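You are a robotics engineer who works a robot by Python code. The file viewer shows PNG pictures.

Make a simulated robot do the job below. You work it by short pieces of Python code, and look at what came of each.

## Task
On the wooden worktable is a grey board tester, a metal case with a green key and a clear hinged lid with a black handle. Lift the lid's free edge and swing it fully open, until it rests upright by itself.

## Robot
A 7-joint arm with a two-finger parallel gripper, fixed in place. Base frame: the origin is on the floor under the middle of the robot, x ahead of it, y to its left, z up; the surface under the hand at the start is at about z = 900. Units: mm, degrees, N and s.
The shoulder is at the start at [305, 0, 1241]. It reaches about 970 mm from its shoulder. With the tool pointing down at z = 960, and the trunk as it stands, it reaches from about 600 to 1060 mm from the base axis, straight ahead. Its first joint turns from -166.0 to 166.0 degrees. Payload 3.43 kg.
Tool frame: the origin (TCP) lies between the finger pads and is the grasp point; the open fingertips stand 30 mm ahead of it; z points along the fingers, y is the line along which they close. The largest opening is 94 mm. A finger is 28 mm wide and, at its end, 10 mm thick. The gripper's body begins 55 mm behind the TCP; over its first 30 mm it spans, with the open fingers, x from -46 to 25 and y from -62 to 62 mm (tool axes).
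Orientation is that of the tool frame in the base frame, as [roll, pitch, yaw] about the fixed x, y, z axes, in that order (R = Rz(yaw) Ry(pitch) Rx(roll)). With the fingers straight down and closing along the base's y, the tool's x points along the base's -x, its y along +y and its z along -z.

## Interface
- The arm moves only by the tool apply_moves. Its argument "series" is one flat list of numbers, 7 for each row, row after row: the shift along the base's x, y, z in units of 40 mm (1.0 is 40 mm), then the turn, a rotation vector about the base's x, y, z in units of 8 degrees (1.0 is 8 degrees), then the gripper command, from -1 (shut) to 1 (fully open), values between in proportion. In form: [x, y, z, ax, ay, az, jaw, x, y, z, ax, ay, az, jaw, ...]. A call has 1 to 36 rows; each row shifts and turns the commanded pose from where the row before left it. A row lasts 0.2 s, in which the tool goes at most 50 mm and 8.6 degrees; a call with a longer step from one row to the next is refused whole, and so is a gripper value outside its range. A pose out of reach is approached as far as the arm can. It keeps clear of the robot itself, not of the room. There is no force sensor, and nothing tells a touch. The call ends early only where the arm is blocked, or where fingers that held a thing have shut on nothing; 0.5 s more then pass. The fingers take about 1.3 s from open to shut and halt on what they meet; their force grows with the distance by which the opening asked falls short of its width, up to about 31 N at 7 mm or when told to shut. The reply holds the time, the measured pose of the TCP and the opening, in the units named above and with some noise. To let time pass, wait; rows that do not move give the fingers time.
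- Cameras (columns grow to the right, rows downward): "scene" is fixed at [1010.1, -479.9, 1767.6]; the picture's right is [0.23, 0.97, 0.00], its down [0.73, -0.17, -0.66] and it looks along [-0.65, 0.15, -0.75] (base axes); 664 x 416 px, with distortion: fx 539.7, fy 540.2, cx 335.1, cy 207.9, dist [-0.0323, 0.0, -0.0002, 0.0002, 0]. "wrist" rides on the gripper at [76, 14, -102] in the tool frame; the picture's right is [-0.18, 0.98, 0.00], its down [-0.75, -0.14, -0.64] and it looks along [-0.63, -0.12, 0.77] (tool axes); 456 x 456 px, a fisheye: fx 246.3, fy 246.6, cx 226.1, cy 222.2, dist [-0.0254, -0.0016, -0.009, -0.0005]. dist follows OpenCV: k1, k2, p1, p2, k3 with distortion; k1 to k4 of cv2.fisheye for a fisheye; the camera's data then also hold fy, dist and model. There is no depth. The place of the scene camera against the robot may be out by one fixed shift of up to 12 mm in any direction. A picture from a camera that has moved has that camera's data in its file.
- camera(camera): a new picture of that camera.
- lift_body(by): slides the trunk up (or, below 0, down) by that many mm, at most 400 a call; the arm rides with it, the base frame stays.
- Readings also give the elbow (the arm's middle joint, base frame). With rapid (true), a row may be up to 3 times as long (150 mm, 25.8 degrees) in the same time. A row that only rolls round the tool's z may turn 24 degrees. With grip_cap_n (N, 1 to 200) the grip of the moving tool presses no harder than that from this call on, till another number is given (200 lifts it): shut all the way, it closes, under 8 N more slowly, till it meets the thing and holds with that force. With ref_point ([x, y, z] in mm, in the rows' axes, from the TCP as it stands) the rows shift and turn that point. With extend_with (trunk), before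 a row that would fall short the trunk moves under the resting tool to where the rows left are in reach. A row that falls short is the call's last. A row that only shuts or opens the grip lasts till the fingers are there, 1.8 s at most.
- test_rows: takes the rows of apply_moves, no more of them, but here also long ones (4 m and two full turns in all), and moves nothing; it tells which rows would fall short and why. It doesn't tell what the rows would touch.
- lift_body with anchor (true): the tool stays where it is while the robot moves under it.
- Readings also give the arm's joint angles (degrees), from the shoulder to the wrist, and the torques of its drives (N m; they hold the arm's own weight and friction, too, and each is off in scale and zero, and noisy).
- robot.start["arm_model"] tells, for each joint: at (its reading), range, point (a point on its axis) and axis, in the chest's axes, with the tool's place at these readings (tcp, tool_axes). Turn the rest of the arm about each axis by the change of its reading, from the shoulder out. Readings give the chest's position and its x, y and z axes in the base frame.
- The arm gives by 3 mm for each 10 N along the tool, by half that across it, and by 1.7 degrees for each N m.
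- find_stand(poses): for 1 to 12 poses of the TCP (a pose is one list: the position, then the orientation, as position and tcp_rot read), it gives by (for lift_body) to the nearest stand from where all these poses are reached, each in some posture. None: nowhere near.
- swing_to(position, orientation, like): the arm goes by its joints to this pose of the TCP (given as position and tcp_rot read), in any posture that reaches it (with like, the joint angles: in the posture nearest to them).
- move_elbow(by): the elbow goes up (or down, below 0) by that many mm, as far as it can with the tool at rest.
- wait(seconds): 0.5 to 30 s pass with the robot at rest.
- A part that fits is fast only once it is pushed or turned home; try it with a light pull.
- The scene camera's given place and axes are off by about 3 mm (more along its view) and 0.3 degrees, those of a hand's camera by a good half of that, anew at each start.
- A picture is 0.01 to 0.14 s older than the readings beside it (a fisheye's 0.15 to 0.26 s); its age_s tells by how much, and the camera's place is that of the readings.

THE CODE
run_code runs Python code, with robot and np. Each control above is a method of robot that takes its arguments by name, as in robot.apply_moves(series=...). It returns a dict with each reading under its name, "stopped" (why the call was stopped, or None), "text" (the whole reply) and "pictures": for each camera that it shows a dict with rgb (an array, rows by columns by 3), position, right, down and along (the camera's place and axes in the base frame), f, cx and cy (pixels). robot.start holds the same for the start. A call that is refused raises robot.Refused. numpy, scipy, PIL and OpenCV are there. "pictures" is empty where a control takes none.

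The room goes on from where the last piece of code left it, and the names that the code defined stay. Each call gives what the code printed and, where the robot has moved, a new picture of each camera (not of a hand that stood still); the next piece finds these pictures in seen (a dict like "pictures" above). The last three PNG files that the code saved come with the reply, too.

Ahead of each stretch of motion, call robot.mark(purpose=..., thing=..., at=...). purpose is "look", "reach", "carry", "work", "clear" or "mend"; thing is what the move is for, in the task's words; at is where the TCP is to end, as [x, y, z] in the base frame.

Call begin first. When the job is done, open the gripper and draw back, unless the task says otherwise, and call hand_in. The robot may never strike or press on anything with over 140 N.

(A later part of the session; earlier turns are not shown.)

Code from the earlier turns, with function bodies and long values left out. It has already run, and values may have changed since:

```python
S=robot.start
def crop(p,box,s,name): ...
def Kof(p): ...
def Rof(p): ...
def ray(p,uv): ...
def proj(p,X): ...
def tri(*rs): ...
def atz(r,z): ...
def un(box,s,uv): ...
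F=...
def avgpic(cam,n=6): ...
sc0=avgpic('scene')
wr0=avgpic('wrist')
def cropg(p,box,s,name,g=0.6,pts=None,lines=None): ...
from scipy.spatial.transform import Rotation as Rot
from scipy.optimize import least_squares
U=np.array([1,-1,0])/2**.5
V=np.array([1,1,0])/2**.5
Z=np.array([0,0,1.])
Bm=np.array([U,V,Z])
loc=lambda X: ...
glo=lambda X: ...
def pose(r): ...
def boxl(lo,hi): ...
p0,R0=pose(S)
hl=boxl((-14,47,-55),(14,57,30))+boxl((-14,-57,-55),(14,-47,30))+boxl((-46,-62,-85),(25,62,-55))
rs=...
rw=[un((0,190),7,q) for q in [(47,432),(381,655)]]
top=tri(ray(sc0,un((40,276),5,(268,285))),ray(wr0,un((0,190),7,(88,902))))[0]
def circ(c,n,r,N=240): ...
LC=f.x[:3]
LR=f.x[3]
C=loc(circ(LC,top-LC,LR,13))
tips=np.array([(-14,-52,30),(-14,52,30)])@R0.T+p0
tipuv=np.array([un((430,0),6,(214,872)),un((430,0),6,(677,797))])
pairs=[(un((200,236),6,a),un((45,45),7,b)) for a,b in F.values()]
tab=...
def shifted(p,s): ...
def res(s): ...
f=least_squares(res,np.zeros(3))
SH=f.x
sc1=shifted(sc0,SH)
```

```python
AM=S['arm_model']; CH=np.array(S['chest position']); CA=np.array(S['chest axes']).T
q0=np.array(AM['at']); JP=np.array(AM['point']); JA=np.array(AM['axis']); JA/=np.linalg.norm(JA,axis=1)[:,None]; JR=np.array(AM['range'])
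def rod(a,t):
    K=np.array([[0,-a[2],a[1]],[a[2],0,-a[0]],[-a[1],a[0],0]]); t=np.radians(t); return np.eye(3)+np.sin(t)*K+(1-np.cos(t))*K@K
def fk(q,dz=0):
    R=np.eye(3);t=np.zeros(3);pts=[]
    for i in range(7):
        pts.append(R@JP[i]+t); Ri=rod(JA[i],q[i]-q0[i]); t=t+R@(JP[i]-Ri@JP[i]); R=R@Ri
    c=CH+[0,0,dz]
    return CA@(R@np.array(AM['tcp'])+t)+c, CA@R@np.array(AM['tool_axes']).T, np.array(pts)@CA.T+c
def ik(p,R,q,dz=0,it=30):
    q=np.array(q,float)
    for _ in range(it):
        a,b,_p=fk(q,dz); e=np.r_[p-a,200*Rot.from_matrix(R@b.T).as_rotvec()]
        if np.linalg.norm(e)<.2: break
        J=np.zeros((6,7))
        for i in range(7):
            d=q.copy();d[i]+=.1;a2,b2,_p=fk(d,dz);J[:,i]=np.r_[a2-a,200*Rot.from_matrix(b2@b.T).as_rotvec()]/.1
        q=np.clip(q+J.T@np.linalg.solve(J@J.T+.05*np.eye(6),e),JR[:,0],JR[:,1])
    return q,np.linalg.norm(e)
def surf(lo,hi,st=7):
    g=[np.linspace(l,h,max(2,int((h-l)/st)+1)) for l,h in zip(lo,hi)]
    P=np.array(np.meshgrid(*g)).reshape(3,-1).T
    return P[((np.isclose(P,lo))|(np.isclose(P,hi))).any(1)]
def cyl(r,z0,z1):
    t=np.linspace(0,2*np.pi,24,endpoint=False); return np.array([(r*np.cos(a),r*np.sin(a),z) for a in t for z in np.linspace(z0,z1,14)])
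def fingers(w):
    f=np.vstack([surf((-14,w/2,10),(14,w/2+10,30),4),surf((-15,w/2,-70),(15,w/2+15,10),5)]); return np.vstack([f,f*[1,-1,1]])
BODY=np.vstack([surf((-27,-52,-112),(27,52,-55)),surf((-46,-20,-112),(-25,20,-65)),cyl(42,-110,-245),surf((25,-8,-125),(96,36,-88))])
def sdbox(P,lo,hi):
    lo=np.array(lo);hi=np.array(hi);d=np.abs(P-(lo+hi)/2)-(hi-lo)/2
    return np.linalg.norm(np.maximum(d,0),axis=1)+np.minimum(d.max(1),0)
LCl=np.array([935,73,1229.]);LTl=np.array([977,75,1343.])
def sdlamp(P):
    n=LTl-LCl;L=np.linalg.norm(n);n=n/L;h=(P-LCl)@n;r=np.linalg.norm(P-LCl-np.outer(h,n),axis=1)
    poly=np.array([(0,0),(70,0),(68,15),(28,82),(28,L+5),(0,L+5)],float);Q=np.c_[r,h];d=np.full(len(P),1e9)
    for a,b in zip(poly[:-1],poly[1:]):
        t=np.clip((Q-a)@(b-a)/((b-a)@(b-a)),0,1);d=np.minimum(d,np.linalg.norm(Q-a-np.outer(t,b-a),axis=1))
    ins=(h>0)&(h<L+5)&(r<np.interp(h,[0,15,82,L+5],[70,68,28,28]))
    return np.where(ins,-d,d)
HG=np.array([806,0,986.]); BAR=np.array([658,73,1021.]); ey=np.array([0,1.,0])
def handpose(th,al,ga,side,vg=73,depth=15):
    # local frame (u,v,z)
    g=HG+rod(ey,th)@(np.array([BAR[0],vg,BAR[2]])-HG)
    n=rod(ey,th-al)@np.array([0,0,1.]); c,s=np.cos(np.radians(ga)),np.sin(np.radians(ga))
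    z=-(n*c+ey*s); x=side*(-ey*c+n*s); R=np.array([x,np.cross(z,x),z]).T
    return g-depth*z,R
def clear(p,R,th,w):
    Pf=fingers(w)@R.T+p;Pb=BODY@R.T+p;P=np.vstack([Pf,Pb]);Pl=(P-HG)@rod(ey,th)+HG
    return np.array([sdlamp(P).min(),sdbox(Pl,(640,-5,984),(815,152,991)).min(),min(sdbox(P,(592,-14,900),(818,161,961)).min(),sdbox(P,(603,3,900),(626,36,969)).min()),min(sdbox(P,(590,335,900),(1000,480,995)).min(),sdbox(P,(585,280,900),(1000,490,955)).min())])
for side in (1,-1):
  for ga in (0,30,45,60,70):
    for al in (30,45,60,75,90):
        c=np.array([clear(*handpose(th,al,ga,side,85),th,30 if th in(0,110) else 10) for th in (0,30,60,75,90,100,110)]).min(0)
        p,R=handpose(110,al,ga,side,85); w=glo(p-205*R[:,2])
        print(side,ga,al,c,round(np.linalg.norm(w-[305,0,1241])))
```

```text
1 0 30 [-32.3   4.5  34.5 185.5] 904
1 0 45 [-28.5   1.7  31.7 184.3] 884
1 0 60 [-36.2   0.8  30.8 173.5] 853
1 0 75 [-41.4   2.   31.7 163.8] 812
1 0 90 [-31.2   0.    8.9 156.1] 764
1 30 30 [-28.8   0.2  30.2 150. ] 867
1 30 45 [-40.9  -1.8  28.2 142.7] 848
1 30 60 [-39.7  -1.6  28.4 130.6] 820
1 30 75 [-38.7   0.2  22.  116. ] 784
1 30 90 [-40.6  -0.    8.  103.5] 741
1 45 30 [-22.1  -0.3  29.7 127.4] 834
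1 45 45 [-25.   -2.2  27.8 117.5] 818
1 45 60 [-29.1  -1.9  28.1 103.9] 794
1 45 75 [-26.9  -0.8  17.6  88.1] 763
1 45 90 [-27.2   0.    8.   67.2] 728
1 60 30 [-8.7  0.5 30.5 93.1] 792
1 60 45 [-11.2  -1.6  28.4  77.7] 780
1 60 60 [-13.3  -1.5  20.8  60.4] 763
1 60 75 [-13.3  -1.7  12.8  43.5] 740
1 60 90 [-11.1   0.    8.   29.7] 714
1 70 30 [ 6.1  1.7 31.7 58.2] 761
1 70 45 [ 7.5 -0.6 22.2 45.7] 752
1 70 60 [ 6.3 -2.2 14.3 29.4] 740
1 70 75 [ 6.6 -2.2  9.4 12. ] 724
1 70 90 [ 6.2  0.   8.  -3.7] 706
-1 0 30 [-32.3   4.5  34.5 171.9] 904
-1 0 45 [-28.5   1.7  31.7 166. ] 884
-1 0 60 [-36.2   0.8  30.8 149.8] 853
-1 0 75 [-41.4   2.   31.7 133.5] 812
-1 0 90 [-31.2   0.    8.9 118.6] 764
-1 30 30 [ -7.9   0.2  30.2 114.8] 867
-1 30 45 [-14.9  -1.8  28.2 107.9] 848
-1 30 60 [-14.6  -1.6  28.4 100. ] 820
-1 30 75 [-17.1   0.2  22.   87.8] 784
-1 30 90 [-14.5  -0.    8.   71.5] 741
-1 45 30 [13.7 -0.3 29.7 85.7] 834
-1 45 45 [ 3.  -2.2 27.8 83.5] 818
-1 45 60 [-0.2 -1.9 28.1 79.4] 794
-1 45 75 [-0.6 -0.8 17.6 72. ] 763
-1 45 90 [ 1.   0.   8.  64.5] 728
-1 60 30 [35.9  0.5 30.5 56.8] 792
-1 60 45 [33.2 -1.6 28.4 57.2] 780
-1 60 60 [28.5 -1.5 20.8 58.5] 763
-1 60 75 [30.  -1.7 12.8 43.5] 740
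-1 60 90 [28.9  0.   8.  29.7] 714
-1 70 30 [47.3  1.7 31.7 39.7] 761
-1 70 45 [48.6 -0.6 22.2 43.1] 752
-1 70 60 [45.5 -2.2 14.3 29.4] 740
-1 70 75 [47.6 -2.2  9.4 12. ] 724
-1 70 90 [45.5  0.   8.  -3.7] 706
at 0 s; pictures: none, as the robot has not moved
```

```python
from scipy.spatial.transform import Slerp
def G(pR): return glo(pR[0]),Bm.T@pR[1]
def rows_from(start,poses,jaws):
    p,R=start;o=[]
    for (q,Q),w in zip(poses,jaws):
        o+=list((q-p)/40)+list(Rot.from_matrix(Q@R.T).as_rotvec(degrees=True)/8)+[float(np.clip(w/47-1,-1,1))];p,R=q,Q
    return [float(x) for x in o]
for side,al,ga,vg in [(-1,75,60,70),(1,0,75,105)]:
    pg,Rg=G(handpose(0,al,ga,side,vg))
    rv=Rot.from_matrix(Rg@R0.T).as_rotvec(degrees=True);print('rot',rv,np.linalg.norm(rv))
    sl=Slerp([0,1],Rot.from_matrix([R0,Rg]))
    pre=pg+glo([-40,30,20])
    path=[(p0+(pre-p0)*t,sl(t).as_matrix()) for t in np.linspace(0,1,11)[1:]]+[G(handpose(th,al,ga,side,vg)) for th in range(0,111,10)]
    q=q0.copy()
    for p,R in path:
        q,e=ik(p,R,q);print(q,round(e,1),fk(q)[2][3])
    print(robot.test_rows(series=rows_from((p0,R0),path,[30]*len(path)))['text'])
```

```text
rot [ 29.4 113.8 133.5] 177.85731404490951
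[ -27.5  110.1   55.2  120.4 -138.4 -104.9 -121.5] 0.0 [ 648.6  142.7 1399.7]
[ -27.2  108.3   63.1  119.5 -143.   -97.9 -131.4] 0.0 [ 656.1  140.9 1384.1]
[ -27.3  105.5   70.3  119.4 -146.9  -89.9 -140.6] 0.0 [ 663.6  143.7 1360.9]
[ -28.1  101.9   76.9  120.3 -150.   -80.9 -149.1] 0.0 [ 668.9  151.3 1332.2]
[ -29.6   97.8   83.3  122.  -152.2  -70.6 -157. ] 0.0 [ 670.7  162.6 1300.2]
[ -31.4   93.7   89.7  124.6 -153.7  -58.9 -164.3] 0.0 [ 668.4  175.8 1267.2]
[ -33.2   89.8   96.4  127.7 -154.7  -45.7 -171. ] 0.0 [ 663.2  188.1 1234.8]
[ -34.    88.4  104.8  131.3 -160.8  -29.9 -172. ] 0.2 [ 659.7  193.4 1219.5]
[ -34.2   83.9  111.3  134.7 -164.   -14.  -172. ] 11.6 [ 655.4  194.  1183.7]
[ -34.3   76.4  116.3  137.6 -164.     2.5 -172. ] 30.5 [ 644.9  189.3 1129.6]
[ -26.6   72.9  114.6  130.9 -164.     4.  -172. ] 29.6 [ 661.1  138.  1107. ]
[ -22.7   82.1  111.8  132.1 -164.     5.7 -172. ] 91.7 [ 685.2  119.7 1171. ]
[ -19.3   91.2  109.6  130.9 -164.     3.7 -172. ] 153.3 [ 697.5   98.3 1235.9]
[ -15.7  100.3  109.2  126.5 -164.    -3.5 -172. ] 211.9 [ 698.8   72.2 1300. ]
[ -10.6  109.   112.4  117.1 -164.   -18.8 -172. ] 266.4 [ 690.9   35.3 1357.6]
[  -2.3  115.   120.5  101.1 -164.   -43.4 -172. ] 316.7 [ 679.6  -19.  1392.8]
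[   8.4  115.1  131.3   80.6 -164.   -72.1 -172. ] 357.2 [ 672.3  -83.9 1388.6]
[  16.8  109.6  137.8   61.1 -164.   -95.1 -172. ] 377.4 [ 669.9 -137.9 1348.9]
[  21.5  101.8  134.7   46.2 -164.  -106.  -172. ] 381.5 [ 666.9 -172.7 1296.4]
[-104.5  -84.    79.    79.    62.8 -115.   118.4] 201.9 [ 442.2 -377.7 1191.2]
[-110.1  -84.    75.6   65.7   60.8 -115.   103.7] 188.4 [ 478.  -362.4 1188.9]
[-117.9  -84.    71.7   47.5   56.6 -115.    85.9] 149.7 [ 524.5 -335.8 1186.4]
would fall short: row 9, 10, 11, 12, 13, 14, 15, 16, 17, 18, 19, 20, 21, 22 (row 9: joint 5, 7 at its end (1 is at the shoulder); short by 11.0 mm and 6.0 degrees; another posture of the arm reaches the last pose; with extend_with the robot looks for a place from which the rows are in reach)
rot [-29.2  70.8  38.2] 85.61234052092495
[ -27.4  106.5   50.7  123.1 -133.4 -105.3 -114.3] 0.0 [ 655.4  147.7 1378.9]
[ -27.   102.    54.7  124.3 -132.9  -99.6 -117.6] 0.0 [ 666.2  148.4 1346.7]
[ -26.8   97.    58.7  125.3 -131.7  -94.  -120.3] 0.0 [ 674.5  149.4 1310.3]
[ -26.9   91.7   62.8  126.1 -130.   -88.6 -122.4] 0.0 [ 679.3  150.8 1270.2]
[ -27.2   85.9   67.   126.6 -127.9  -83.4 -123.9] 0.0 [ 679.7  152.2 1227.3]
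[ -27.8   79.9   71.3  126.7 -125.6  -78.5 -124.8] 0.0 [ 674.8  153.3 1182.1]
[ -28.7   73.5   75.6  126.1 -123.4  -73.9 -125. ] 0.0 [ 664.3  153.7 1135.9]
[ -29.9   67.    79.9  125.  -121.4  -69.7 -124.5] 0.0 [ 647.8  152.7 1089.5]
[ -31.4   60.2   84.2  123.1 -119.9  -66.  -123.2] 0.0 [ 625.5  149.8 1044.3]
[ -33.1   53.4   88.1  120.5 -119.1  -62.9 -121. ] 0.0 [ 597.6  144.2 1001.4]
[ -25.1   52.6   86.9  113.8 -117.4  -60.6 -119.2] 0.0 [612.4 100.8 997.7]
[ -21.8   56.5   84.6  111.9 -122.3  -61.3 -128.6] 0.0 [ 633.    89.4 1021.3]
[ -18.5   60.1   82.5  108.8 -127.7  -62.5 -136.9] 0.0 [ 650.9   74.7 1044.4]
[ -15.1   63.4   80.9  104.6 -133.2  -64.  -144.3] 0.0 [ 665.5   57.2 1065.9]
[ -11.6   66.3   79.8   99.3 -138.7  -66.1 -150.9] 0.0 [ 676.9   37.1 1085.4]
[  -8.1   68.9   79.1   93.1 -144.   -68.6 -157.2] 0.0 [ 685.1   14.9 1102.4]
[  -4.3   71.    78.9   86.  -149.   -71.5 -163.1] 0.0 [ 690.2   -9.5 1116.7]
[  -0.4   72.7   79.2   78.2 -153.7  -74.9 -168.9] 0.0 [ 692.1  -36.  1128.2]
[   3.5   76.4   83.6   69.5 -162.2  -77.7 -172. ] 0.2 [ 694.6  -62.8 1150.6]
[   8.3   77.5   85.3   59.6 -164.   -82.5 -172. ] 26.5 [ 689.3  -95.4 1156.8]
[  14.2   77.1   84.7   47.6 -164.   -88.9 -172. ] 53.2 [ 677.  -134.3 1154.3]
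[  22.2   76.1   81.6   31.4 -164.   -97.3 -172. ] 74.6 [ 653.8 -184.  1149.3]
would fall short: row 20, 21, 22 (row 20: joint 5, 7 at its end (1 is at the shoulder); short by 19.0 mm and 8.0 degrees; another posture of the arm reaches the last pose; with extend_with the robot looks for a place from which the rows are in reach)
at 0 s; pictures: scene, wrist
```

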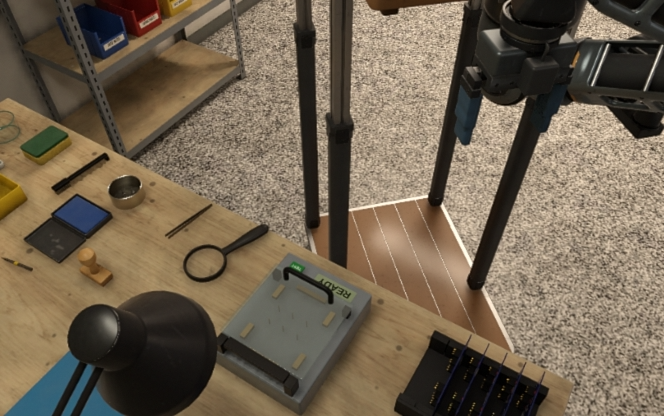

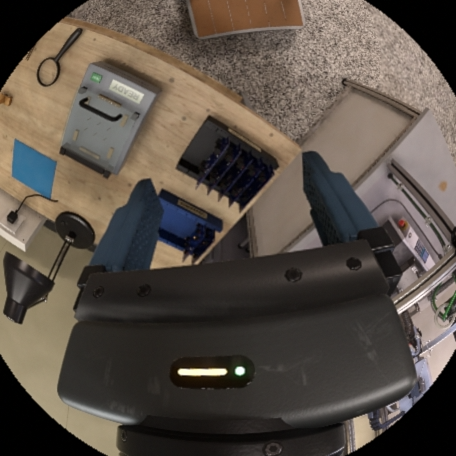

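```python
ez=np.array([0,0,1.])
def swingtwist(Ra,Rb,sign=None):
    ax=np.cross(Ra[:,2],Rb[:,2]);an=np.degrees(np.arctan2(np.linalg.norm(ax),Ra[:,2]@Rb[:,2]));ax/=np.linalg.norm(ax)
    T=(rod(ax,an)@Ra).T@Rb;tw=np.degrees(np.arctan2(T[1,0],T[0,0]))
    if sign and tw*sign<0: tw+=360*sign
    return (lambda s,t:rod(ax,an*s)@Ra@rod(ez,tw*t)),an,tw
for side,al,ga,vg in [(-1,75,60,70),(-1,60,62,70)]:
    pg,Rg=G(handpose(0,al,ga,side,vg))
    fR,an,tw=swingtwist(R0,Rg,1);print(an,tw)
    pre=pg+glo([-40,30,20])
    path=[(p0+(pre-p0)*t,fR(t,t)) for t in np.linspace(0,1,11)[1:]]+[G(handpose(th,al,ga,side,vg)) for th in range(0,111,10)]
    q=q0.copy()
    for p,R in path:
        q,e=ik(p,R,q);print(q,round(e,1),fk(q)[2][3])
    print(robot.test_rows(series=rows_from((p0,R0),path,[30]*len(path)))['text'])
cropg(wr0,(280,50,456,330),4,'a.png',g=0.8)
```

```text
82.44102010779517 182.84876552794958
[ -23.8  100.8   44.6  126.5 -127.8 -108.5  -98.1] 0.0 [ 673.3  132.1 1343.8]
[ -20.1   91.1   42.8  131.1 -121.4 -106.7  -83.8] 0.1 [ 691.8  113.4 1276.9]
[ -17.2   81.1   41.5  135.7 -114.  -105.2  -67.4] 0.1 [ 697.1   94.2 1207. ]
[ -15.2   70.7   41.2  139.9 -106.  -103.7  -48.4] 0.1 [ 688.    77.3 1135.6]
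[ -14.3   60.    42.1  143.3  -97.4 -101.7  -26.7] 0.1 [ 663.4   64.4 1064.1]
[-14.9  48.6  44.5 145.7 -88.9 -98.7  -2.1] 0.2 [621.9  55.6 995.2]
[-16.9  36.7  48.5 146.5 -81.4 -94.8  25.1] 0.0 [563.6  48.  933.2]
[-20.6  24.2  53.4 145.5 -75.9 -90.6  54.7] 0.0 [490.5  36.2 882.9]
[-25.7  11.1  58.1 142.5 -73.3 -87.6  86.4] 0.0 [407.6  12.4 849.5]
[-30.7  -2.4  60.3 137.6 -73.5 -87.5 119.5] 0.0 [324.6 -28.1 837.5]
[-26.6   2.8  65.4 130.9 -70.5 -76.8 120.5] 0.1 [353.3 -15.8 839.2]
[-21.9  16.7  67.1 131.9 -70.7 -71.8  99.8] 0.1 [439.3  15.  859.3]
[-14.9  27.4  63.3 130.6 -72.7 -71.2  83. ] 0.0 [508.2  17.7 891.2]
[ -9.1  35.9  59.2 127.1 -76.6 -72.6  70.1] 0.2 [559.7   6.4 926.2]
[ -4.3  43.1  56.  121.7 -81.7 -74.5  60.5] 0.1 [597.6 -10.5 961.3]
[ -0.3  49.1  53.6 114.6 -87.4 -76.7  53.6] 0.1 [624.7 -30.2 994.3]
[  3.5  54.2  52.  106.2 -93.1 -79.2  48.6] 0.0 [ 643.2  -51.7 1024.5]
[  7.2  58.6  50.9  96.7 -98.6 -82.   45.1] 0.0 [ 655.   -75.1 1051.7]
[  11.1   62.5   50.3   86.  -103.8  -85.3   42.7] 0.0 [ 661.1 -100.6 1076.7]
[  15.3   66.1   50.    73.9 -108.4  -89.1   41.2] 0.1 [ 662.1 -129.  1100.4]
[  20.2   69.7   49.9   59.8 -112.6  -93.7   40.7] 0.1 [ 657.5 -161.8 1124.8]
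[  26.7   74.2   50.    41.3 -116.   -99.7   42.4] 0.0 [ 643.9 -204.4 1155.5]
every row is in reach
76.29550204793992 173.3106538932096
[ -23.8  101.3   45.1  126.  -128.3 -108.6  -98.8] 0.0 [ 672.7  131.6 1346.7]
[ -20.1   91.9   43.7  130.2 -122.5 -106.8  -85.5] 0.0 [ 691.3  112.8 1282.5]
[ -17.2   82.3   42.8  134.3 -115.7 -105.4  -70.2] 0.1 [ 697.9   93.6 1215.4]
[ -15.1   72.5   42.5  138.  -108.3 -104.1  -52.6] 0.1 [ 691.2   76.5 1147. ]
[ -13.9   62.3   43.3  141.  -100.5 -102.4  -32.5] 0.1 [ 670.5   63.  1078.8]
[ -14.    51.8   45.2  143.1  -92.6 -100.   -10. ] 0.1 [ 635.4   53.5 1013.3]
[-15.3  40.9  48.4 143.9 -85.4 -96.7  14.8] 0.2 [586.2  46.7 953.5]
[-18.   29.9  52.5 143.2 -79.7 -92.9  41.6] 0.0 [525.1  38.8 903.4]
[-21.9  18.6  56.9 140.8 -76.2 -89.4  70.1] 0.0 [455.5  25.  865.9]
[-26.4   7.3  60.4 136.8 -75.1 -87.4  99.9] 0.0 [383.    0.6 843.6]
[-20.4  11.4  62.8 130.1 -71.8 -78.4 101.3] 0.1 [408.2   1.  849.4]
[-15.   22.1  61.2 129.7 -74.1 -76.8  84. ] 0.1 [477.1  10.4 874.6]
[ -9.5  31.   58.  127.2 -78.  -77.2  70. ] 0.1 [532.6   4.3 906.1]
[ -4.8  38.5  54.9 122.7 -83.  -78.5  59.1] 0.1 [575.   -9.5 939.4]
[ -0.8  44.8  52.5 116.5 -88.5 -80.1  50.9] 0.1 [606.3 -27.2 971.8]
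[  2.9  50.3  50.7 109.  -94.1 -82.   44.7] 0.0 [ 628.6  -46.9 1002.2]
[  6.5  54.9  49.5 100.2 -99.6 -84.2  40.1] 0.0 [ 643.8  -68.4 1030.1]
[  10.1   59.1   48.7   90.3 -104.7  -86.9   36.6] 0.0 [ 653.1  -91.8 1055.7]
[  13.9   62.8   48.3   79.2 -109.4  -90.    34.1] 0.0 [ 657.4 -117.4 1079.8]
[  18.2   66.4   48.2   66.6 -113.7  -93.8   32.5] 0.1 [ 656.7 -146.3 1103.6]
[  23.4   70.4   48.2   51.4 -117.5  -98.6   32.2] 0.2 [ 649.9 -180.7 1129.8]
[  31.5   76.5   48.4   27.9 -120.2 -106.    35.7] 0.2 [ 629.  -232.8 1171.8]
every row is in reach
at 0 s; pictures: scene, wrist, a.png
```

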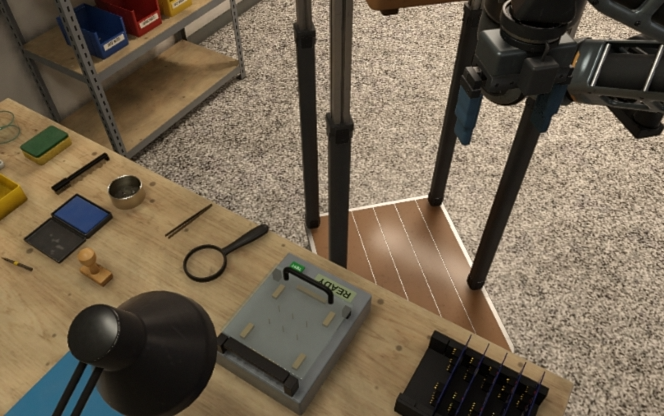

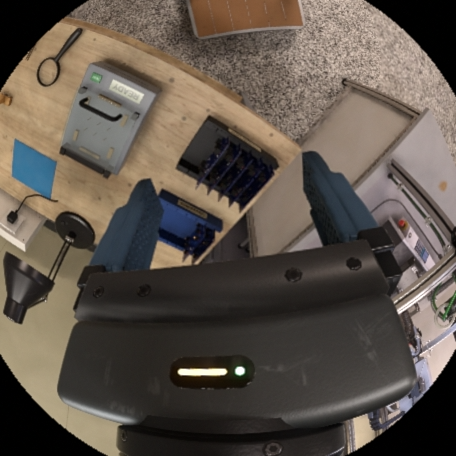

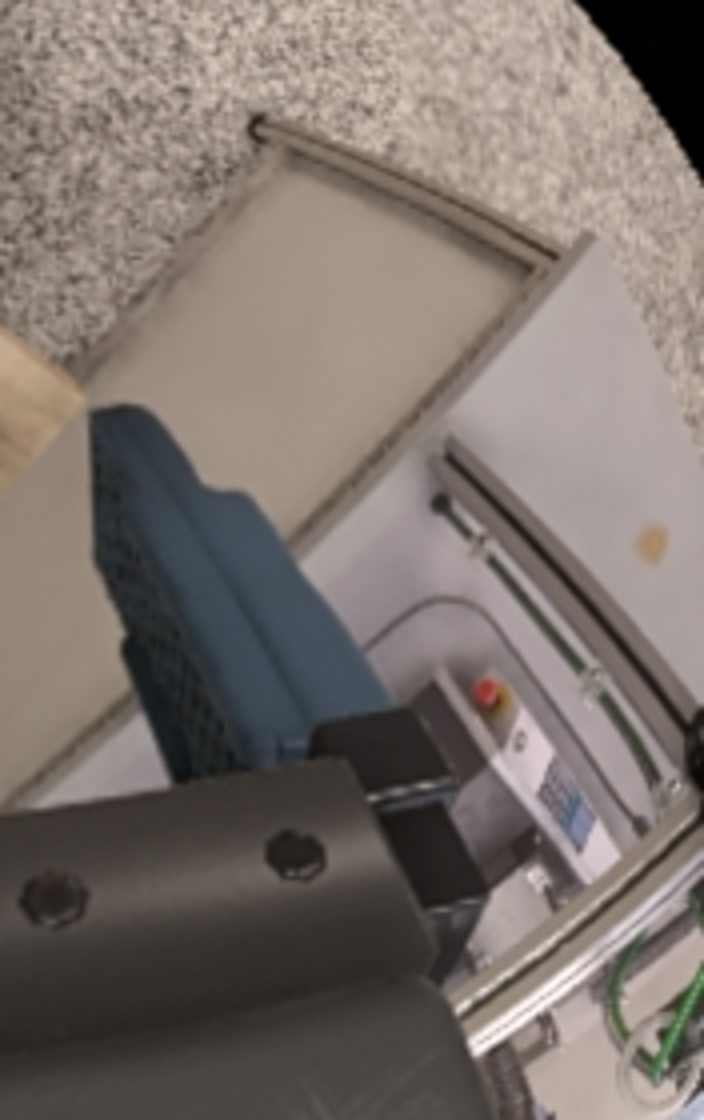

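```python
def ike(p,R,ez_,q):
    def r(q):
        a,b,P=fk(q); return np.r_[p-a,200*Rot.from_matrix(R@b.T).as_rotvec(),0.05*(P[3,2]-ez_)]
    f=least_squares(r,np.clip(q,JR[:,0]+.1,JR[:,1]-.1),bounds=(JR[:,0],JR[:,1])); return f.x,np.linalg.norm(f.fun[:6])
for al,ga in [(75,60),(80,62)]:
  for zz in (1000,1050,1100,1150,1200):
    q,e=ike(*G(handpose(0,al,ga,-1,70)),zz,[-26,50,100,131,-70,-30,80]); print(al,ga,'elbow',zz,q,round(e,1),fk(q)[2][3])
    for th in range(5,111,5):
        q,e=ik(*G(handpose(th,al,ga,-1,70)),q)
        if th in(20,50,80,105):print('     ',th,q,round(e,1),fk(q)[2][3])
print('cart corner',atz(ray(wr0,un((280,50),4,(590,235))),900),atz(ray(wr0,un((280,50),4,(258,128))),0))
```

```text
75 60 elbow 1000 [-34.   54.9 106.4 130.9 -75.4 -20.6  98.8] 0.0 [ 593.8  149.5 1000. ]
      20 [-25.2  59.   91.  130.6 -78.4 -36.4  72. ] 0.0 [ 633.8  111.6 1033. ]
      50 [ -11.6   71.2   78.2  114.6 -103.4  -50.    56.4] 0.0 [ 688.9   39.6 1118.8]
      80 [   2.5   77.8   74.1   86.  -124.6  -67.6   50.8] 0.0 [ 699.   -55.3 1166. ]
      105 [  18.2   80.9   74.4   51.4 -136.8  -87.    47.9] 0.1 [ 672.7 -160.7 1187.4]
75 60 elbow 1050 [-30.6  63.7 110.1 130.9 -67.2 -10.9  86.7] 0.0 [ 629.1  149.2 1050. ]
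      20 [-24.6  68.   96.1 130.6 -78.5 -26.7  68.2] 0.0 [ 659.4  119.4 1086.1]
      50 [ -12.7   78.    83.7  114.6 -109.5  -42.7   59.4] 0.0 [ 698.8   48.9 1161.3]
      80 [   1.5   82.2   79.7   86.  -131.   -63.6   54.2] 0.0 [ 704.   -49.  1193.1]
      105 [  17.6   83.5   80.5   51.4 -142.9  -85.1   50.2] 0.1 [ 675.6 -158.2 1201.9]
75 60 elbow 1100 [-27.1  71.8 114.  130.9  -8.   -3.9  24. ] 0.0 [ 657.6  140.  1100. ]
      20 [-19.6  90.3 109.  130.6 -26.9  -3.5   7.3] 0.0 [ 696.9  100.1 1229.9]
      50 [ -2.2 122.6 123.2 114.6 -44.7  26.1 -24.5] 0.0 [ 656.8  -19.6 1439.9]
      80 [ 14.6 122.2 136.8  86.  -30.2  55.2 -71.4] 0.0 [ 642.8 -116.  1431.2]
      105 [ 27.9 108.1 145.2  51.4 -28.4  82.8 -99.8] 0.1 [ 641.7 -203.8 1335.4]
75 60 elbow 1150 [-23.1  79.6 118.2 130.9  64.7  -9.7 -52.2] 0.0 [ 679.8  122.6 1150. ]
      20 [-18.1  94.4 111.6 130.6  45.2  -4.5 -66.6] 0.0 [ 699.1   90.2 1257.3]
      50 [-11.3 102.6 102.9 114.6  25.3  21.4 -85.8] 0.0 [ 699.8   40.  1320.4]
      80 [   2.5  103.7  105.8   86.    11.8   51.3 -101.2] 0.0 [ 696.9  -55.  1325.8]
      105 [  19.1   97.2  111.6   51.4    4.8   79.5 -115.3] 0.1 [ 672.6 -165.6 1276.8]
75 60 elbow 1200 [-18.6  87.2 122.9 130.9  74.7 -18.9 -65.9] 0.0 [ 695.8   97.  1200. ]
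      20 [-17.3  96.3 112.9 130.6  59.   -6.3 -81.1] 0.0 [ 699.6   85.  1269.6]
      50 [-12.3  97.7  98.9 114.6  39.4  24.4 -97.9] 0.0 [ 704.    47.1 1288.9]
      80 [   1.2   97.8   98.3   86.    23.4   53.3 -109.4] 0.0 [ 704.   -47.4 1289.5]
      105 [  17.9   93.3  102.4   51.4   14.4   80.3 -119.8] 0.1 [ 676.6 -160.1 1255.5]
80 62 elbow 1000 [-34.2  55.  107.3 129.2 -87.9 -17.9 116. ] 0.0 [ 593.3  150.5 1000. ]
      20 [-26.1  61.6  94.3 129.8 -82.4 -29.6  80.3] 0.0 [ 639.1  119.8 1046.3]
      50 [ -13.3   73.    81.5  115.4 -105.9  -43.7   63. ] 0.0 [ 690.5   51.  1128.5]
      80 [   0.5   78.9   77.    88.2 -127.   -62.1   56.2] 0.0 [ 701.7  -41.9 1172. ]
      105 [  15.4   81.4   77.4   56.  -139.2  -81.4   51.9] 0.0 [ 680.1 -143.2 1188.9]
80 62 elbow 1050 [-30.6  63.7 111.1 129.2 -91.2  -7.7 115.6] 0.0 [ 629.1  149.3 1050. ]
      20 [-25.3  68.2  98.  129.8 -83.  -22.3  78.1] 0.0 [ 657.8  123.6 1085.9]
      50 [ -13.8   77.8   85.2  115.4 -110.6  -38.6   65.5] 0.0 [ 697.2   56.4 1158.6]
      80 [  -0.1   82.1   80.8   88.2 -131.6  -59.3   58.8] 0.0 [ 705.   -38.  1191.7]
      105 [  15.    83.4   81.6   56.  -143.6  -80.    53.8] 0.0 [ 682.1 -141.6 1200.3]
80 62 elbow 1100 [-26.9  71.9 115.1 129.2 -81.6   2.2 102.6] 0.0 [ 658.  139. 1100.]
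      20 [-25.2  68.8  98.3 129.8 -83.  -21.6  77.9] 0.0 [ 659.4  123.7 1089.7]
      50 [ -13.9   78.2   85.5  115.4 -111.1  -38.2   65.8] 0.0 [ 697.7   56.7 1161.3]
      80 [  -0.1   82.4   81.1   88.2 -132.   -59.1   59.1] 0.0 [ 705.2  -37.7 1193.4]
      105 [  15.    83.6   82.    56.  -144.   -79.8   53.9] 0.0 [ 682.3 -141.4 1201.3]
80 62 elbow 1150 [-22.7  79.7 119.5 129.2 -90.5  11.9 108.1] 0.0 [ 680.6  120.2 1150. ]
      20 [ -19.5   90.3  110.9  129.8 -113.     3.1   99.1] 0.1 [ 696.9  100.  1228.8]
      50 [ -13.6   92.8   96.6  115.4 -134.1  -24.4   82.6] 0.0 [ 705.4   56.8 1255.9]
      80 [  -0.6   94.    94.5   88.3 -151.2  -51.    71.4] 0.0 [ 707.5  -35.  1265.7]
      105 [  15.    91.4   97.9   56.  -161.   -75.8   61.9] 0.0 [ 684.1 -141.9 1245.3]
80 62 elbow 1200 [-17.9  87.3 124.4 129.2 -93.   21.8 107. ] 0.0 [ 696.8   92.8 1200. ]
      20 [ -18.1   93.7  113.1  129.8 -101.3    7.    85.8] 0.1 [ 699.1   91.1 1251.2]
      50 [ -14.    87.2   92.4  115.4 -123.2  -29.3   74. ] 0.0 [ 704.7   59.6 1219.6]
      80 [  -0.7   88.9   88.7   88.2 -142.4  -54.1   65.5] 0.0 [ 708.3  -34.1 1234.2]
      105 [  14.7   87.9   90.8   56.  -153.3  -77.3   58.2] 0.0 [ 684.4 -140.4 1225.7]
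cart corner [627.2 408.4 900. ] [711.9 538.4   0. ]
at 0 s; pictures: none, as the robot has not moved
```

```python
GA=62
alf=lambda th:58+0.19*th
pg,Rg=G(handpose(0,alf(0),GA,-1,72,12))
W1=pg+glo([-45,35,75])
for zz in (1080,1120,1160):
    q1,e=ike(W1,Rg,zz,[-26,60,95,131,-80,-40,70]);print('W1',W1,q1,e,fk(q1)[2][3])
    q=q1.copy()
    for t in np.linspace(0,1,6): q,e=ik(W1+(pg-W1)*t,Rg,q)
    print('  grasp',q,fk(q)[2][3])
    for th in range(5,111,5):
        q,e=ik(*G(handpose(th,alf(th),GA,-1,72,12)),q)
        if th in(20,50,80,105):print('     ',th,q,round(e,1),fk(q)[2][3])
q1,e=ike(W1,Rg,1120,[-26,60,95,131,-80,-40,70])
for t in np.linspace(0,1,11):
    p,R,P=fk(q0+(q1-q0)*t);print(loc(p),clear(loc(p),Bm@R,0,94),P[3])
for th in range(0,116,15): print(th,clear(*handpose(th,alf(th),GA,-1,72,12),th,20))
```

```text
W1 [ 513.2 -346.9 1099. ] [-36.6  67.1  96.6 140.3 -86.5 -28.9  77.5] 3.920141890393868e-13 [ 624.7  188.9 1080. ]
  grasp [-29.5  61.  103.  129.8 -81.6 -25.4  83.5] [ 626.6  137.8 1037.5]
      20 [-22.5  68.   92.5 127.3 -91.4 -33.9  66.9] 0.0 [ 664.5  106.2 1088.4]
      50 [ -11.3   76.1   81.9  111.5 -114.3  -47.5   57.9] 0.0 [ 697.3   38.8 1149. ]
      80 [   1.7   80.3   78.4   85.3 -131.3  -64.5   53.5] 0.0 [ 702.1  -50.4 1180.5]
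      105 [  15.9   81.9   78.7   54.9 -141.1  -82.    51.3] 0.0 [ 679.3 -146.3 1191.6]
W1 [ 513.2 -346.9 1099. ] [-35.6  73.5  99.6 140.3 -87.2 -21.9  76.6] 2.936846411245252e-13 [ 639.8  192.5 1120. ]
  grasp [-27.8  66.9 106.  129.8 -81.4 -18.7  80.8] [ 646.7  137.2 1072.9]
      20 [-22.   73.7  95.9 127.3 -94.3 -27.5  67.5] 0.0 [ 677.   108.3 1124. ]
      50 [ -11.7   79.8   85.1  111.5 -118.6  -43.7   60.6] 0.0 [ 701.7   42.6 1173. ]
      80 [   1.2   83.    81.7   85.3 -135.3  -62.3   55.9] 0.0 [ 704.6  -47.5 1196.9]
      105 [  15.6   83.7   82.4   54.9 -144.9  -80.8   52.9] 0.0 [ 680.9 -145.1 1201.3]
W1 [ 513.2 -346.9 1099. ] [-34.4  79.6 102.5 140.3 -87.9 -15.   75.6] 3.79883901444549e-12 [ 652.2  191.4 1160. ]
  grasp [-26.   72.2 108.7 129.8 -80.  -12.6  77.2] [ 662.5  132.9 1105.7]
      20 [-21.3  79.   99.1 127.3 -97.8 -21.7  69. ] 0.0 [ 686.3  107.1 1157.9]
      50 [ -12.    83.    87.7  111.5 -122.6  -40.6   63.3] 0.0 [ 704.5   44.5 1193.6]
      80 [   1.    85.3   84.6   85.3 -138.9  -60.5   58.1] 0.0 [ 706.1  -45.8 1211.4]
      105 [  15.4   85.2   85.6   54.9 -148.3  -79.9   54.4] 0.0 [ 681.9 -144.4 1210. ]
[ 509.7  274.9 1355.8] [353.9 356.3 373.9 343.1] [ 642.8  147.  1408. ]
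[ 538.3  267.3 1317.1] [321.8 316.6 338.4 292.9] [ 651.5  154.7 1381.2]
[ 563.9  258.6 1279.4] [299.9 281.8 304.8 244.1] [ 658.2  161.9 1353.5]
[ 585.8  248.2 1243.1] [288.5 248.7 266.2 203.9] [ 663.   168.6 1325.1]
[ 603.4  235.7 1209. ] [284.4 207.  226.6 173.8] [ 665.7  174.7 1296.1]
[ 616.4  220.8 1178. ] [266.  169.4 191.2 159. ] [ 666.4  180.  1266.7]
[ 624.5  203.4 1151. ] [244.7 138.7 162.5 151.6] [ 665.1  184.4 1237. ]
[ 627.6  183.7 1128.9] [230.7 114.8 133.1 119.8] [ 661.7  188.  1207.4]
[ 625.8  162.3 1112.4] [227.2  89.6 104.4  98.5] [ 656.3  190.6 1177.9]
[ 619.2  139.8 1102.3] [234.9  71.5  84.3  95.3] [ 649.   192.1 1148.7]
[ 608.2  117.6 1099. ] [241.2  60.4  75.6 103.9] [ 639.8  192.5 1120. ]
0 [270.3   2.   19.9  61.1]
15 [232.    2.2  65.1  93.1]
30 [187.2   2.1 100.9 121.1]
45 [137.4   2.2 124.5 138.2]
60 [ 91.2   2.2 139.3 150.6]
75 [ 55.9   0.6 145.2 155. ]
90 [ 31.6  -1.1 142.4 146.6]
105 [ 27.6  -2.3 138.4 132.5]
at 0 s; pictures: none, as the robot has not moved
```

```python
eul=lambda R:[float(x) for x in Rot.from_matrix(R).as_euler('xyz',degrees=True)]
fl=lambda a:[float(x) for x in a]
robot.mark(purpose='reach',thing="the lid's black handle",at=fl(pg))
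r=robot.swing_to(position=fl(W1),orientation=eul(Rg),like=fl(q1));print(r['text'],W1,eul(Rg))
```

```text
clock: 5.1
position: [513.7, -347.8, 1098.5]
tcp_rot: [106.2, 27.9, -12.9]
gripper_width: 94.2
joint angles: [-35.8, 71.2, 98.3, 140.6, -86.0, -24.4, 75.9]
joint torques: [0.46, 16.81, -8.0, 4.02, -0.13, 1.01, 0.07]
elbow: [637.6, 190.3, 1104.5]
trunk travel left (down, up): [-356.0, 134.0]
chest position: [305.5, 0.2, 1239.0]
chest axes: [[1.0, 0.0, -0.0015], [0.0, 1.0, -0.0002], [0.0015, 0.0002, 1.0]] [ 513.2 -346.9 1099. ] [106.34949349971379, 27.89747967577533, -12.913099027180856]
at 5 s; pictures: scene, wrist
```

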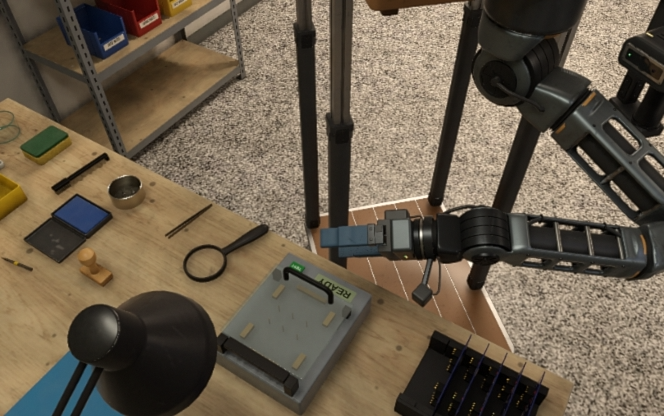

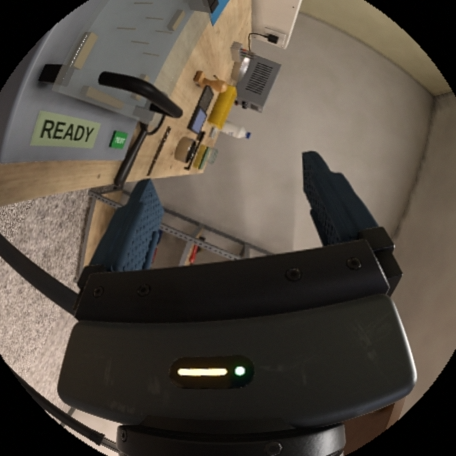

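```python
r1=r
wr1=avgpic('wrist'); scB=avgpic('scene')
def model(u=658,v0=28,v1=117,zb=1021,zl=990):
    L=[np.array([(u,v0,zl),(u,v0,zb-10),(u,v0+10,zb),(u,v1-10,zb),(u,v1,zb-10),(u,v1,zl)])]
    L+=[boxl((592,-14,900),(817,161,961))[1]]
    return [glo(l) for l in L]
cropg(wr1,(0,0,230,190),5,'a.png',g=0.7)
cropg(wr1,(0,0,230,190),5,'b.png',g=0.7,lines=model())
p1,R1=pose(r1)
cropg(shifted(scB,SH),(305,195,455,315),7,'c.png',lines=[l@R1.T+p1 for l in hl[:12]],pts=[wr1['position']])
```

```text
at 5 s; pictures: a.png, b.png, c.png
```

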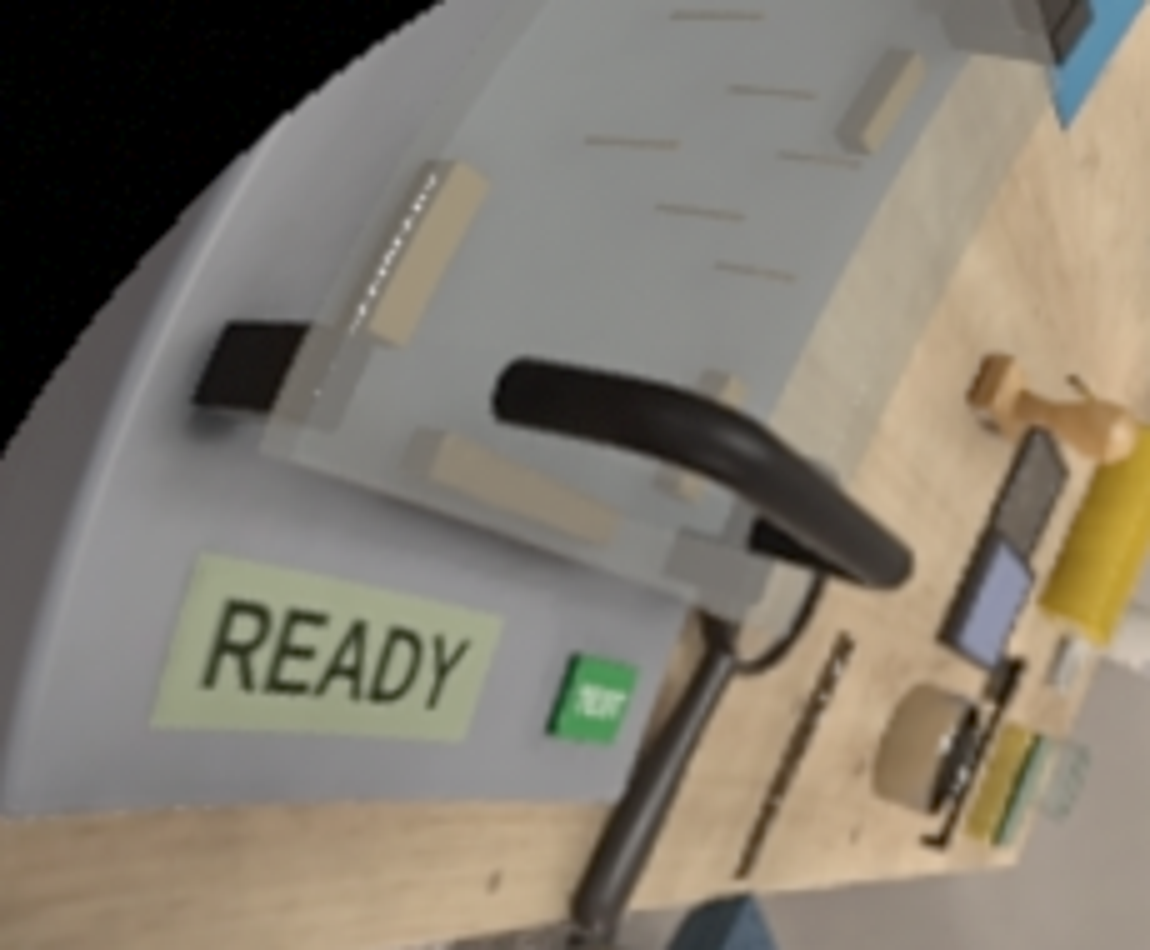

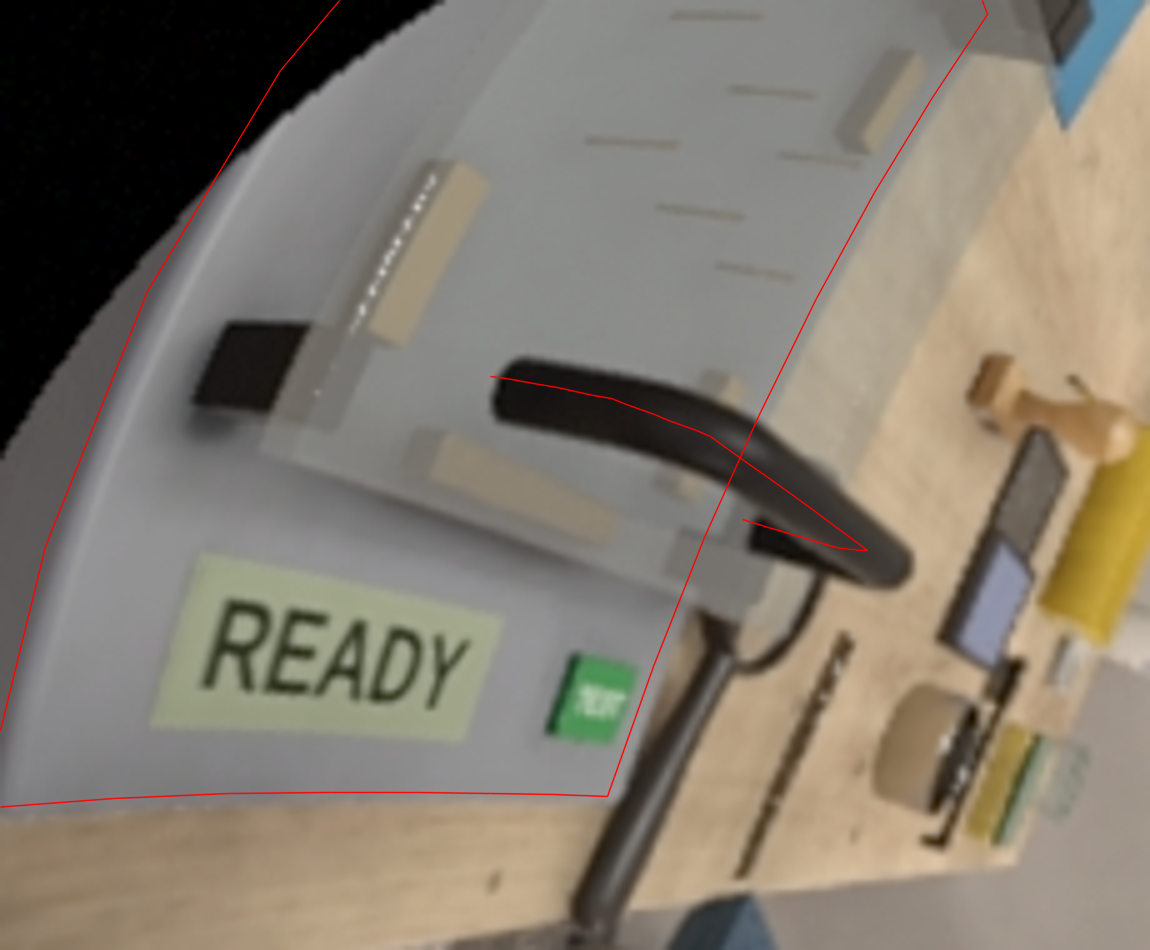

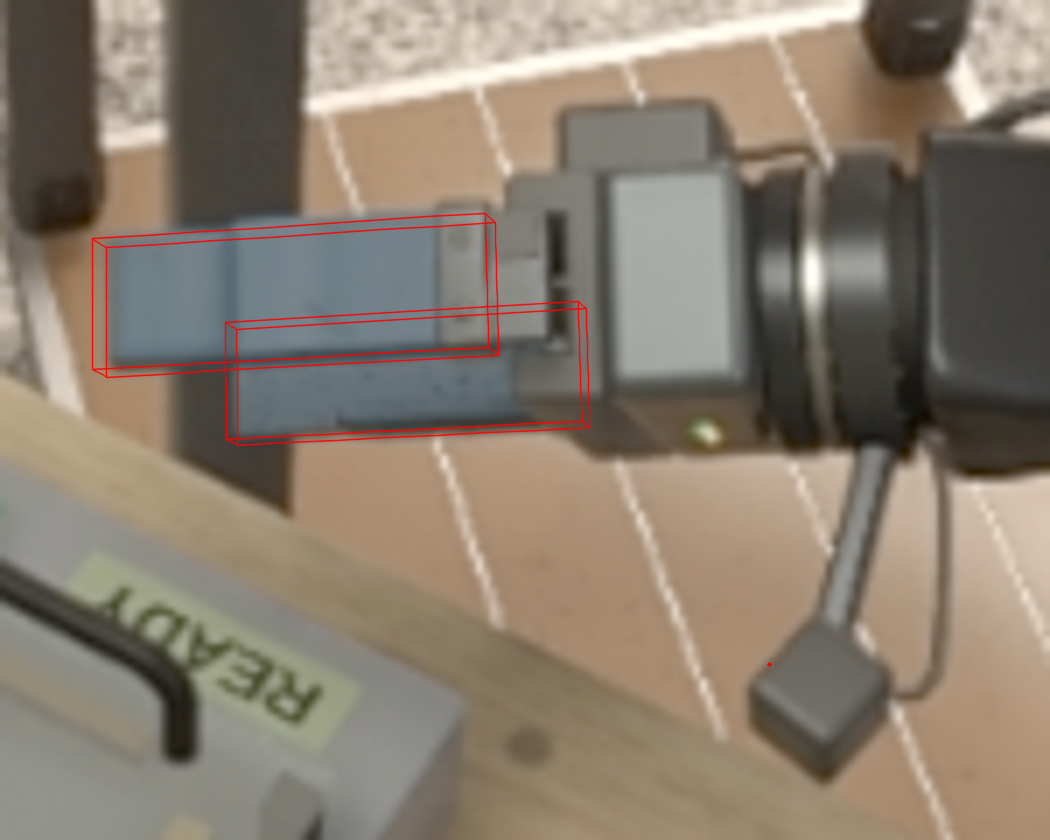

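```python
A_=lambda q:un((200,236),6,q);B_=lambda q:un((45,45),7,q);C_=lambda q:un((0,0),5,q);H_=lambda q:un((210,320),10,q)
OB={k:{'s':A_(a),'w0':B_(b)} for k,(a,b) in F.items() if k not in('barA','barB')}
for k,q in {'key':(600,700),'footB':(510,388),'footA':(758,533),'cornA':(616,802),'disp1':(464,742),'disp2':(151,727),'disp3':(200,553),'pad1':(893,103),'pad3':(428,255)}.items(): OB[k]['w1']=C_(q)
OB['pad4']={'s':A_((472,335)),'w1':C_((708,438))}
OB['lidFL']={'s':A_((918,414)),'w1':C_((296,462))}
OB['lidBR']={'s':H_((112,112)),'w1':C_((1058,65))}
OB['hingeB']['s']=H_((810,622));OB['hingeA']['s']=H_((118,190))
def adj(p,x,wrist):
    q=dict(p);R=Rof(p)
    q['position']=p['position']+(R@x[:3] if wrist else x[:3]);R=R@Rot.from_rotvec(x[3:6],degrees=True).as_matrix()
    q['right'],q['down'],q['along']=R.T;return q
CAM={'s':sc0,'w0':wr0,'w1':wr1}
known=[(tips[0],tipuv[0]),(tips[1],tipuv[1]),(R1@[0,50,29]+p1,un((305,195),7,(104,303))),(R1@[13,-48,29]+p1,un((305,195),7,(233,435)))]
def BA():
    ks=list(OB);X0=[tri(*[ray(CAM[c],q) for c,q in OB[k].items()])[0] for k in ks];nw=len(CAM)-1
    def cams(x): return {c:(adj(p,x[:6],0) if c=='s' else adj(p,x[6:12]+x[6+6*i:12+6*i],1)) for i,(c,p) in enumerate(CAM.items())}
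    n0=12+6*nw
    def r(x):
        cs=cams(x);o=[x[:3]/7,x[3:6]/.25,x[6:9]/1.6,x[9:12]/.17,x[12:n0]/np.tile([.5]*3+[.1]*3,nw)]
        for k,X in zip(ks,x[n0:].reshape(-1,3)):
            for c,q in OB[k].items(): o.append((proj(cs[c],X)[0]-q)/(.5 if c in('s','w0') else .8))
        for X,q in known:o.append((proj(cs['s'],X)[0]-q)/1.0)
        return np.concatenate(o)
    f=least_squares(r,np.r_[np.zeros(n0),np.ravel(X0)],loss='soft_l1')
    print(np.round(f.x[:12],2).tolist(),np.sqrt(np.mean(f.fun**2)))
    P={k:loc(X) for k,X in zip(ks,f.x[n0:].reshape(-1,3))}
    for k in P:print(k,P[k])
    return cams(f.x),P,f.x
cs,PT,XB=BA()
zc=np.mean([PT[k][2] for k in('disp1','disp2','disp3','cornA','cornB','cornC')]);print('case top',zc)
for nm,q,z in [('blk bottom rear',(818,770),zc),('blk bottom front',(888,668),zc),('blk top rear',(812,692),PT['hingeB'][2]),('blk top front',(880,590),PT['hingeB'][2]),('lid corner',(912,583),PT['footB'][2]),('strip front',(790,533),PT['hingeB'][2]),('strip rear',(728,622),PT['hingeB'][2]),('strip front A',(205,170),PT['hingeB'][2]),('strip rear A',(135,245),PT['hingeB'][2])]:
    print(nm,loc(atz(ray(cs['s'],H_(q)),z)))
def atu(r,u): o,d=r;return loc(o+d*(u-o@U)/(d@U))
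uu=(PT['footA'][0]+PT['footB'][0])/2
for q in [(570,215),(650,260),(730,303)]: print('bar s',atu(ray(cs['s'],A_(q)),uu))
for q in [(290,433),(370,474),(450,513)]: print('bar w0',atu(ray(cs['w0'],B_(q)),uu))
```

```text
[2.66, -4.78, -3.58, -0.08, -0.09, -0.15, -0.9, -0.17, -1.69, 0.02, -0.07, 0.05] 0.4738928634330533
key [614.4  18.1 967.4]
footA [657.4  26.5 991.4]
footB [657.4 116.2 991.3]
cornA [591.7 -15.4 961.3]
cornB [592.1 159.1 960.5]
cornC [815.9 160.2 960.3]
disp1 [603.2  56.1 962.3]
disp2 [603.1 135.8 963. ]
disp3 [626.2 137.  964.7]
pad1 [763.1  20.5 969.5]
pad2 [762.7 123.9 969.6]
pad3 [673.9 123.4 969.9]
knot [560.9 163.9 902.7]
hingeB [806.3 139.9 993.7]
hingeA [805.5   6.5 993.6]
pad4 [674.4  20.2 968.2]
lidFL [639.9 148.7 990.3]
lidBR [795.   -3.7 991.1]
case top 962.016813479821
blk bottom rear [814.6 144.6 962. ]
blk bottom front [795.6 144.6 962. ]
blk top rear [815.  146.2 993.7]
blk top front [796.6 145.8 993.7]
lid corner [792.4 148.5 991.3]
strip front [796.3 129.2 993.7]
strip rear [812.7 129.4 993.7]
strip front A [795.5  16.  993.7]
strip rear A [811.5  14.9 993.7]
bar s [ 657.4   46.9 1027.4]
bar s [ 657.4   73.3 1026.1]
bar s [ 657.4   99.2 1025.7]
bar w0 [ 657.4   47.6 1026. ]
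bar w0 [ 657.4   77.4 1026.8]
bar w0 [ 657.4  105.2 1026.1]
at 5 s; pictures: none, as the robot has not moved
```

```python
HG=np.array([805.5,0,987.5]);BAR=np.array([657.4,71.3,1026.])
def hline(rc=12):
    t=np.linspace(0,np.pi/2,5);u=BAR[0];zb=BAR[2];v0,v1=26.4,116.2
    return np.array([(u,v0,991)]+[(u,v0+rc-rc*np.cos(a),zb-rc+rc*np.sin(a)) for a in t]+[(u,v1-rc+rc*np.sin(a),zb-rc+rc*np.cos(a)) for a in t]+[(u,v1,991)])
def sdhandle(p,R,th,w):
    P=((fingers(w)@R.T+p)-HG)@rod(ey,th)+HG;L=hline();o=[]
    for a,b in zip(L[:-1],L[1:]):
        t=np.clip((P-a)@(b-a)/((b-a)@(b-a)),0,1);o.append(np.linalg.norm(P-a-np.outer(t,b-a),axis=1).min()-5)
    return np.array([min(o[:5]),o[5],min(o[6:])])
BODY=np.vstack([surf((-27,-52,-112),(27,52,-55)),surf((-46,-20,-112),(-25,20,-65)),cyl(42,-110,-245),surf((25,-8,-135),(104,36,-92))])
VG,DP=68,15
for w in (10,22,26,30):
    p,R=handpose(0,alf(0),GA,-1,VG,DP);print(w,clear(p,R,0,w),sdhandle(p,R,0,w))
for th in (90,100,105,110):
    p,R=handpose(th,alf(th),GA,-1,VG,DP);print(th,clear(p,R,th,24),sdhandle(p,R,th,10))
cropg(cs['w1'],(60,40,210,140),7,'a.png',g=0.7,lines=[glo(hline())])
```

```text
10 [267.5  12.   25.7  61.2] [7.2 0.  0.7]
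22 [267.5   6.9  25.7  61.2] [10.7  6.   6.1]
26 [267.5   5.2  25.7  61.2] [12.1  8.   7.4]
30 [267.5   3.5  25.7  61.2] [13.7 10.   8.7]
90 [ 27.1   1.7 143.  140. ] [7.2 0.  0.7]
100 [ 23.7   0.8 140.3 130.1] [7.2 0.  0.6]
105 [ 24.    0.6 138.7 124.4] [7.2 0.  0.6]
110 [ 24.9   0.  137.  118.3] [7.2 0.  0.6]
at 5 s; pictures: a.png
```

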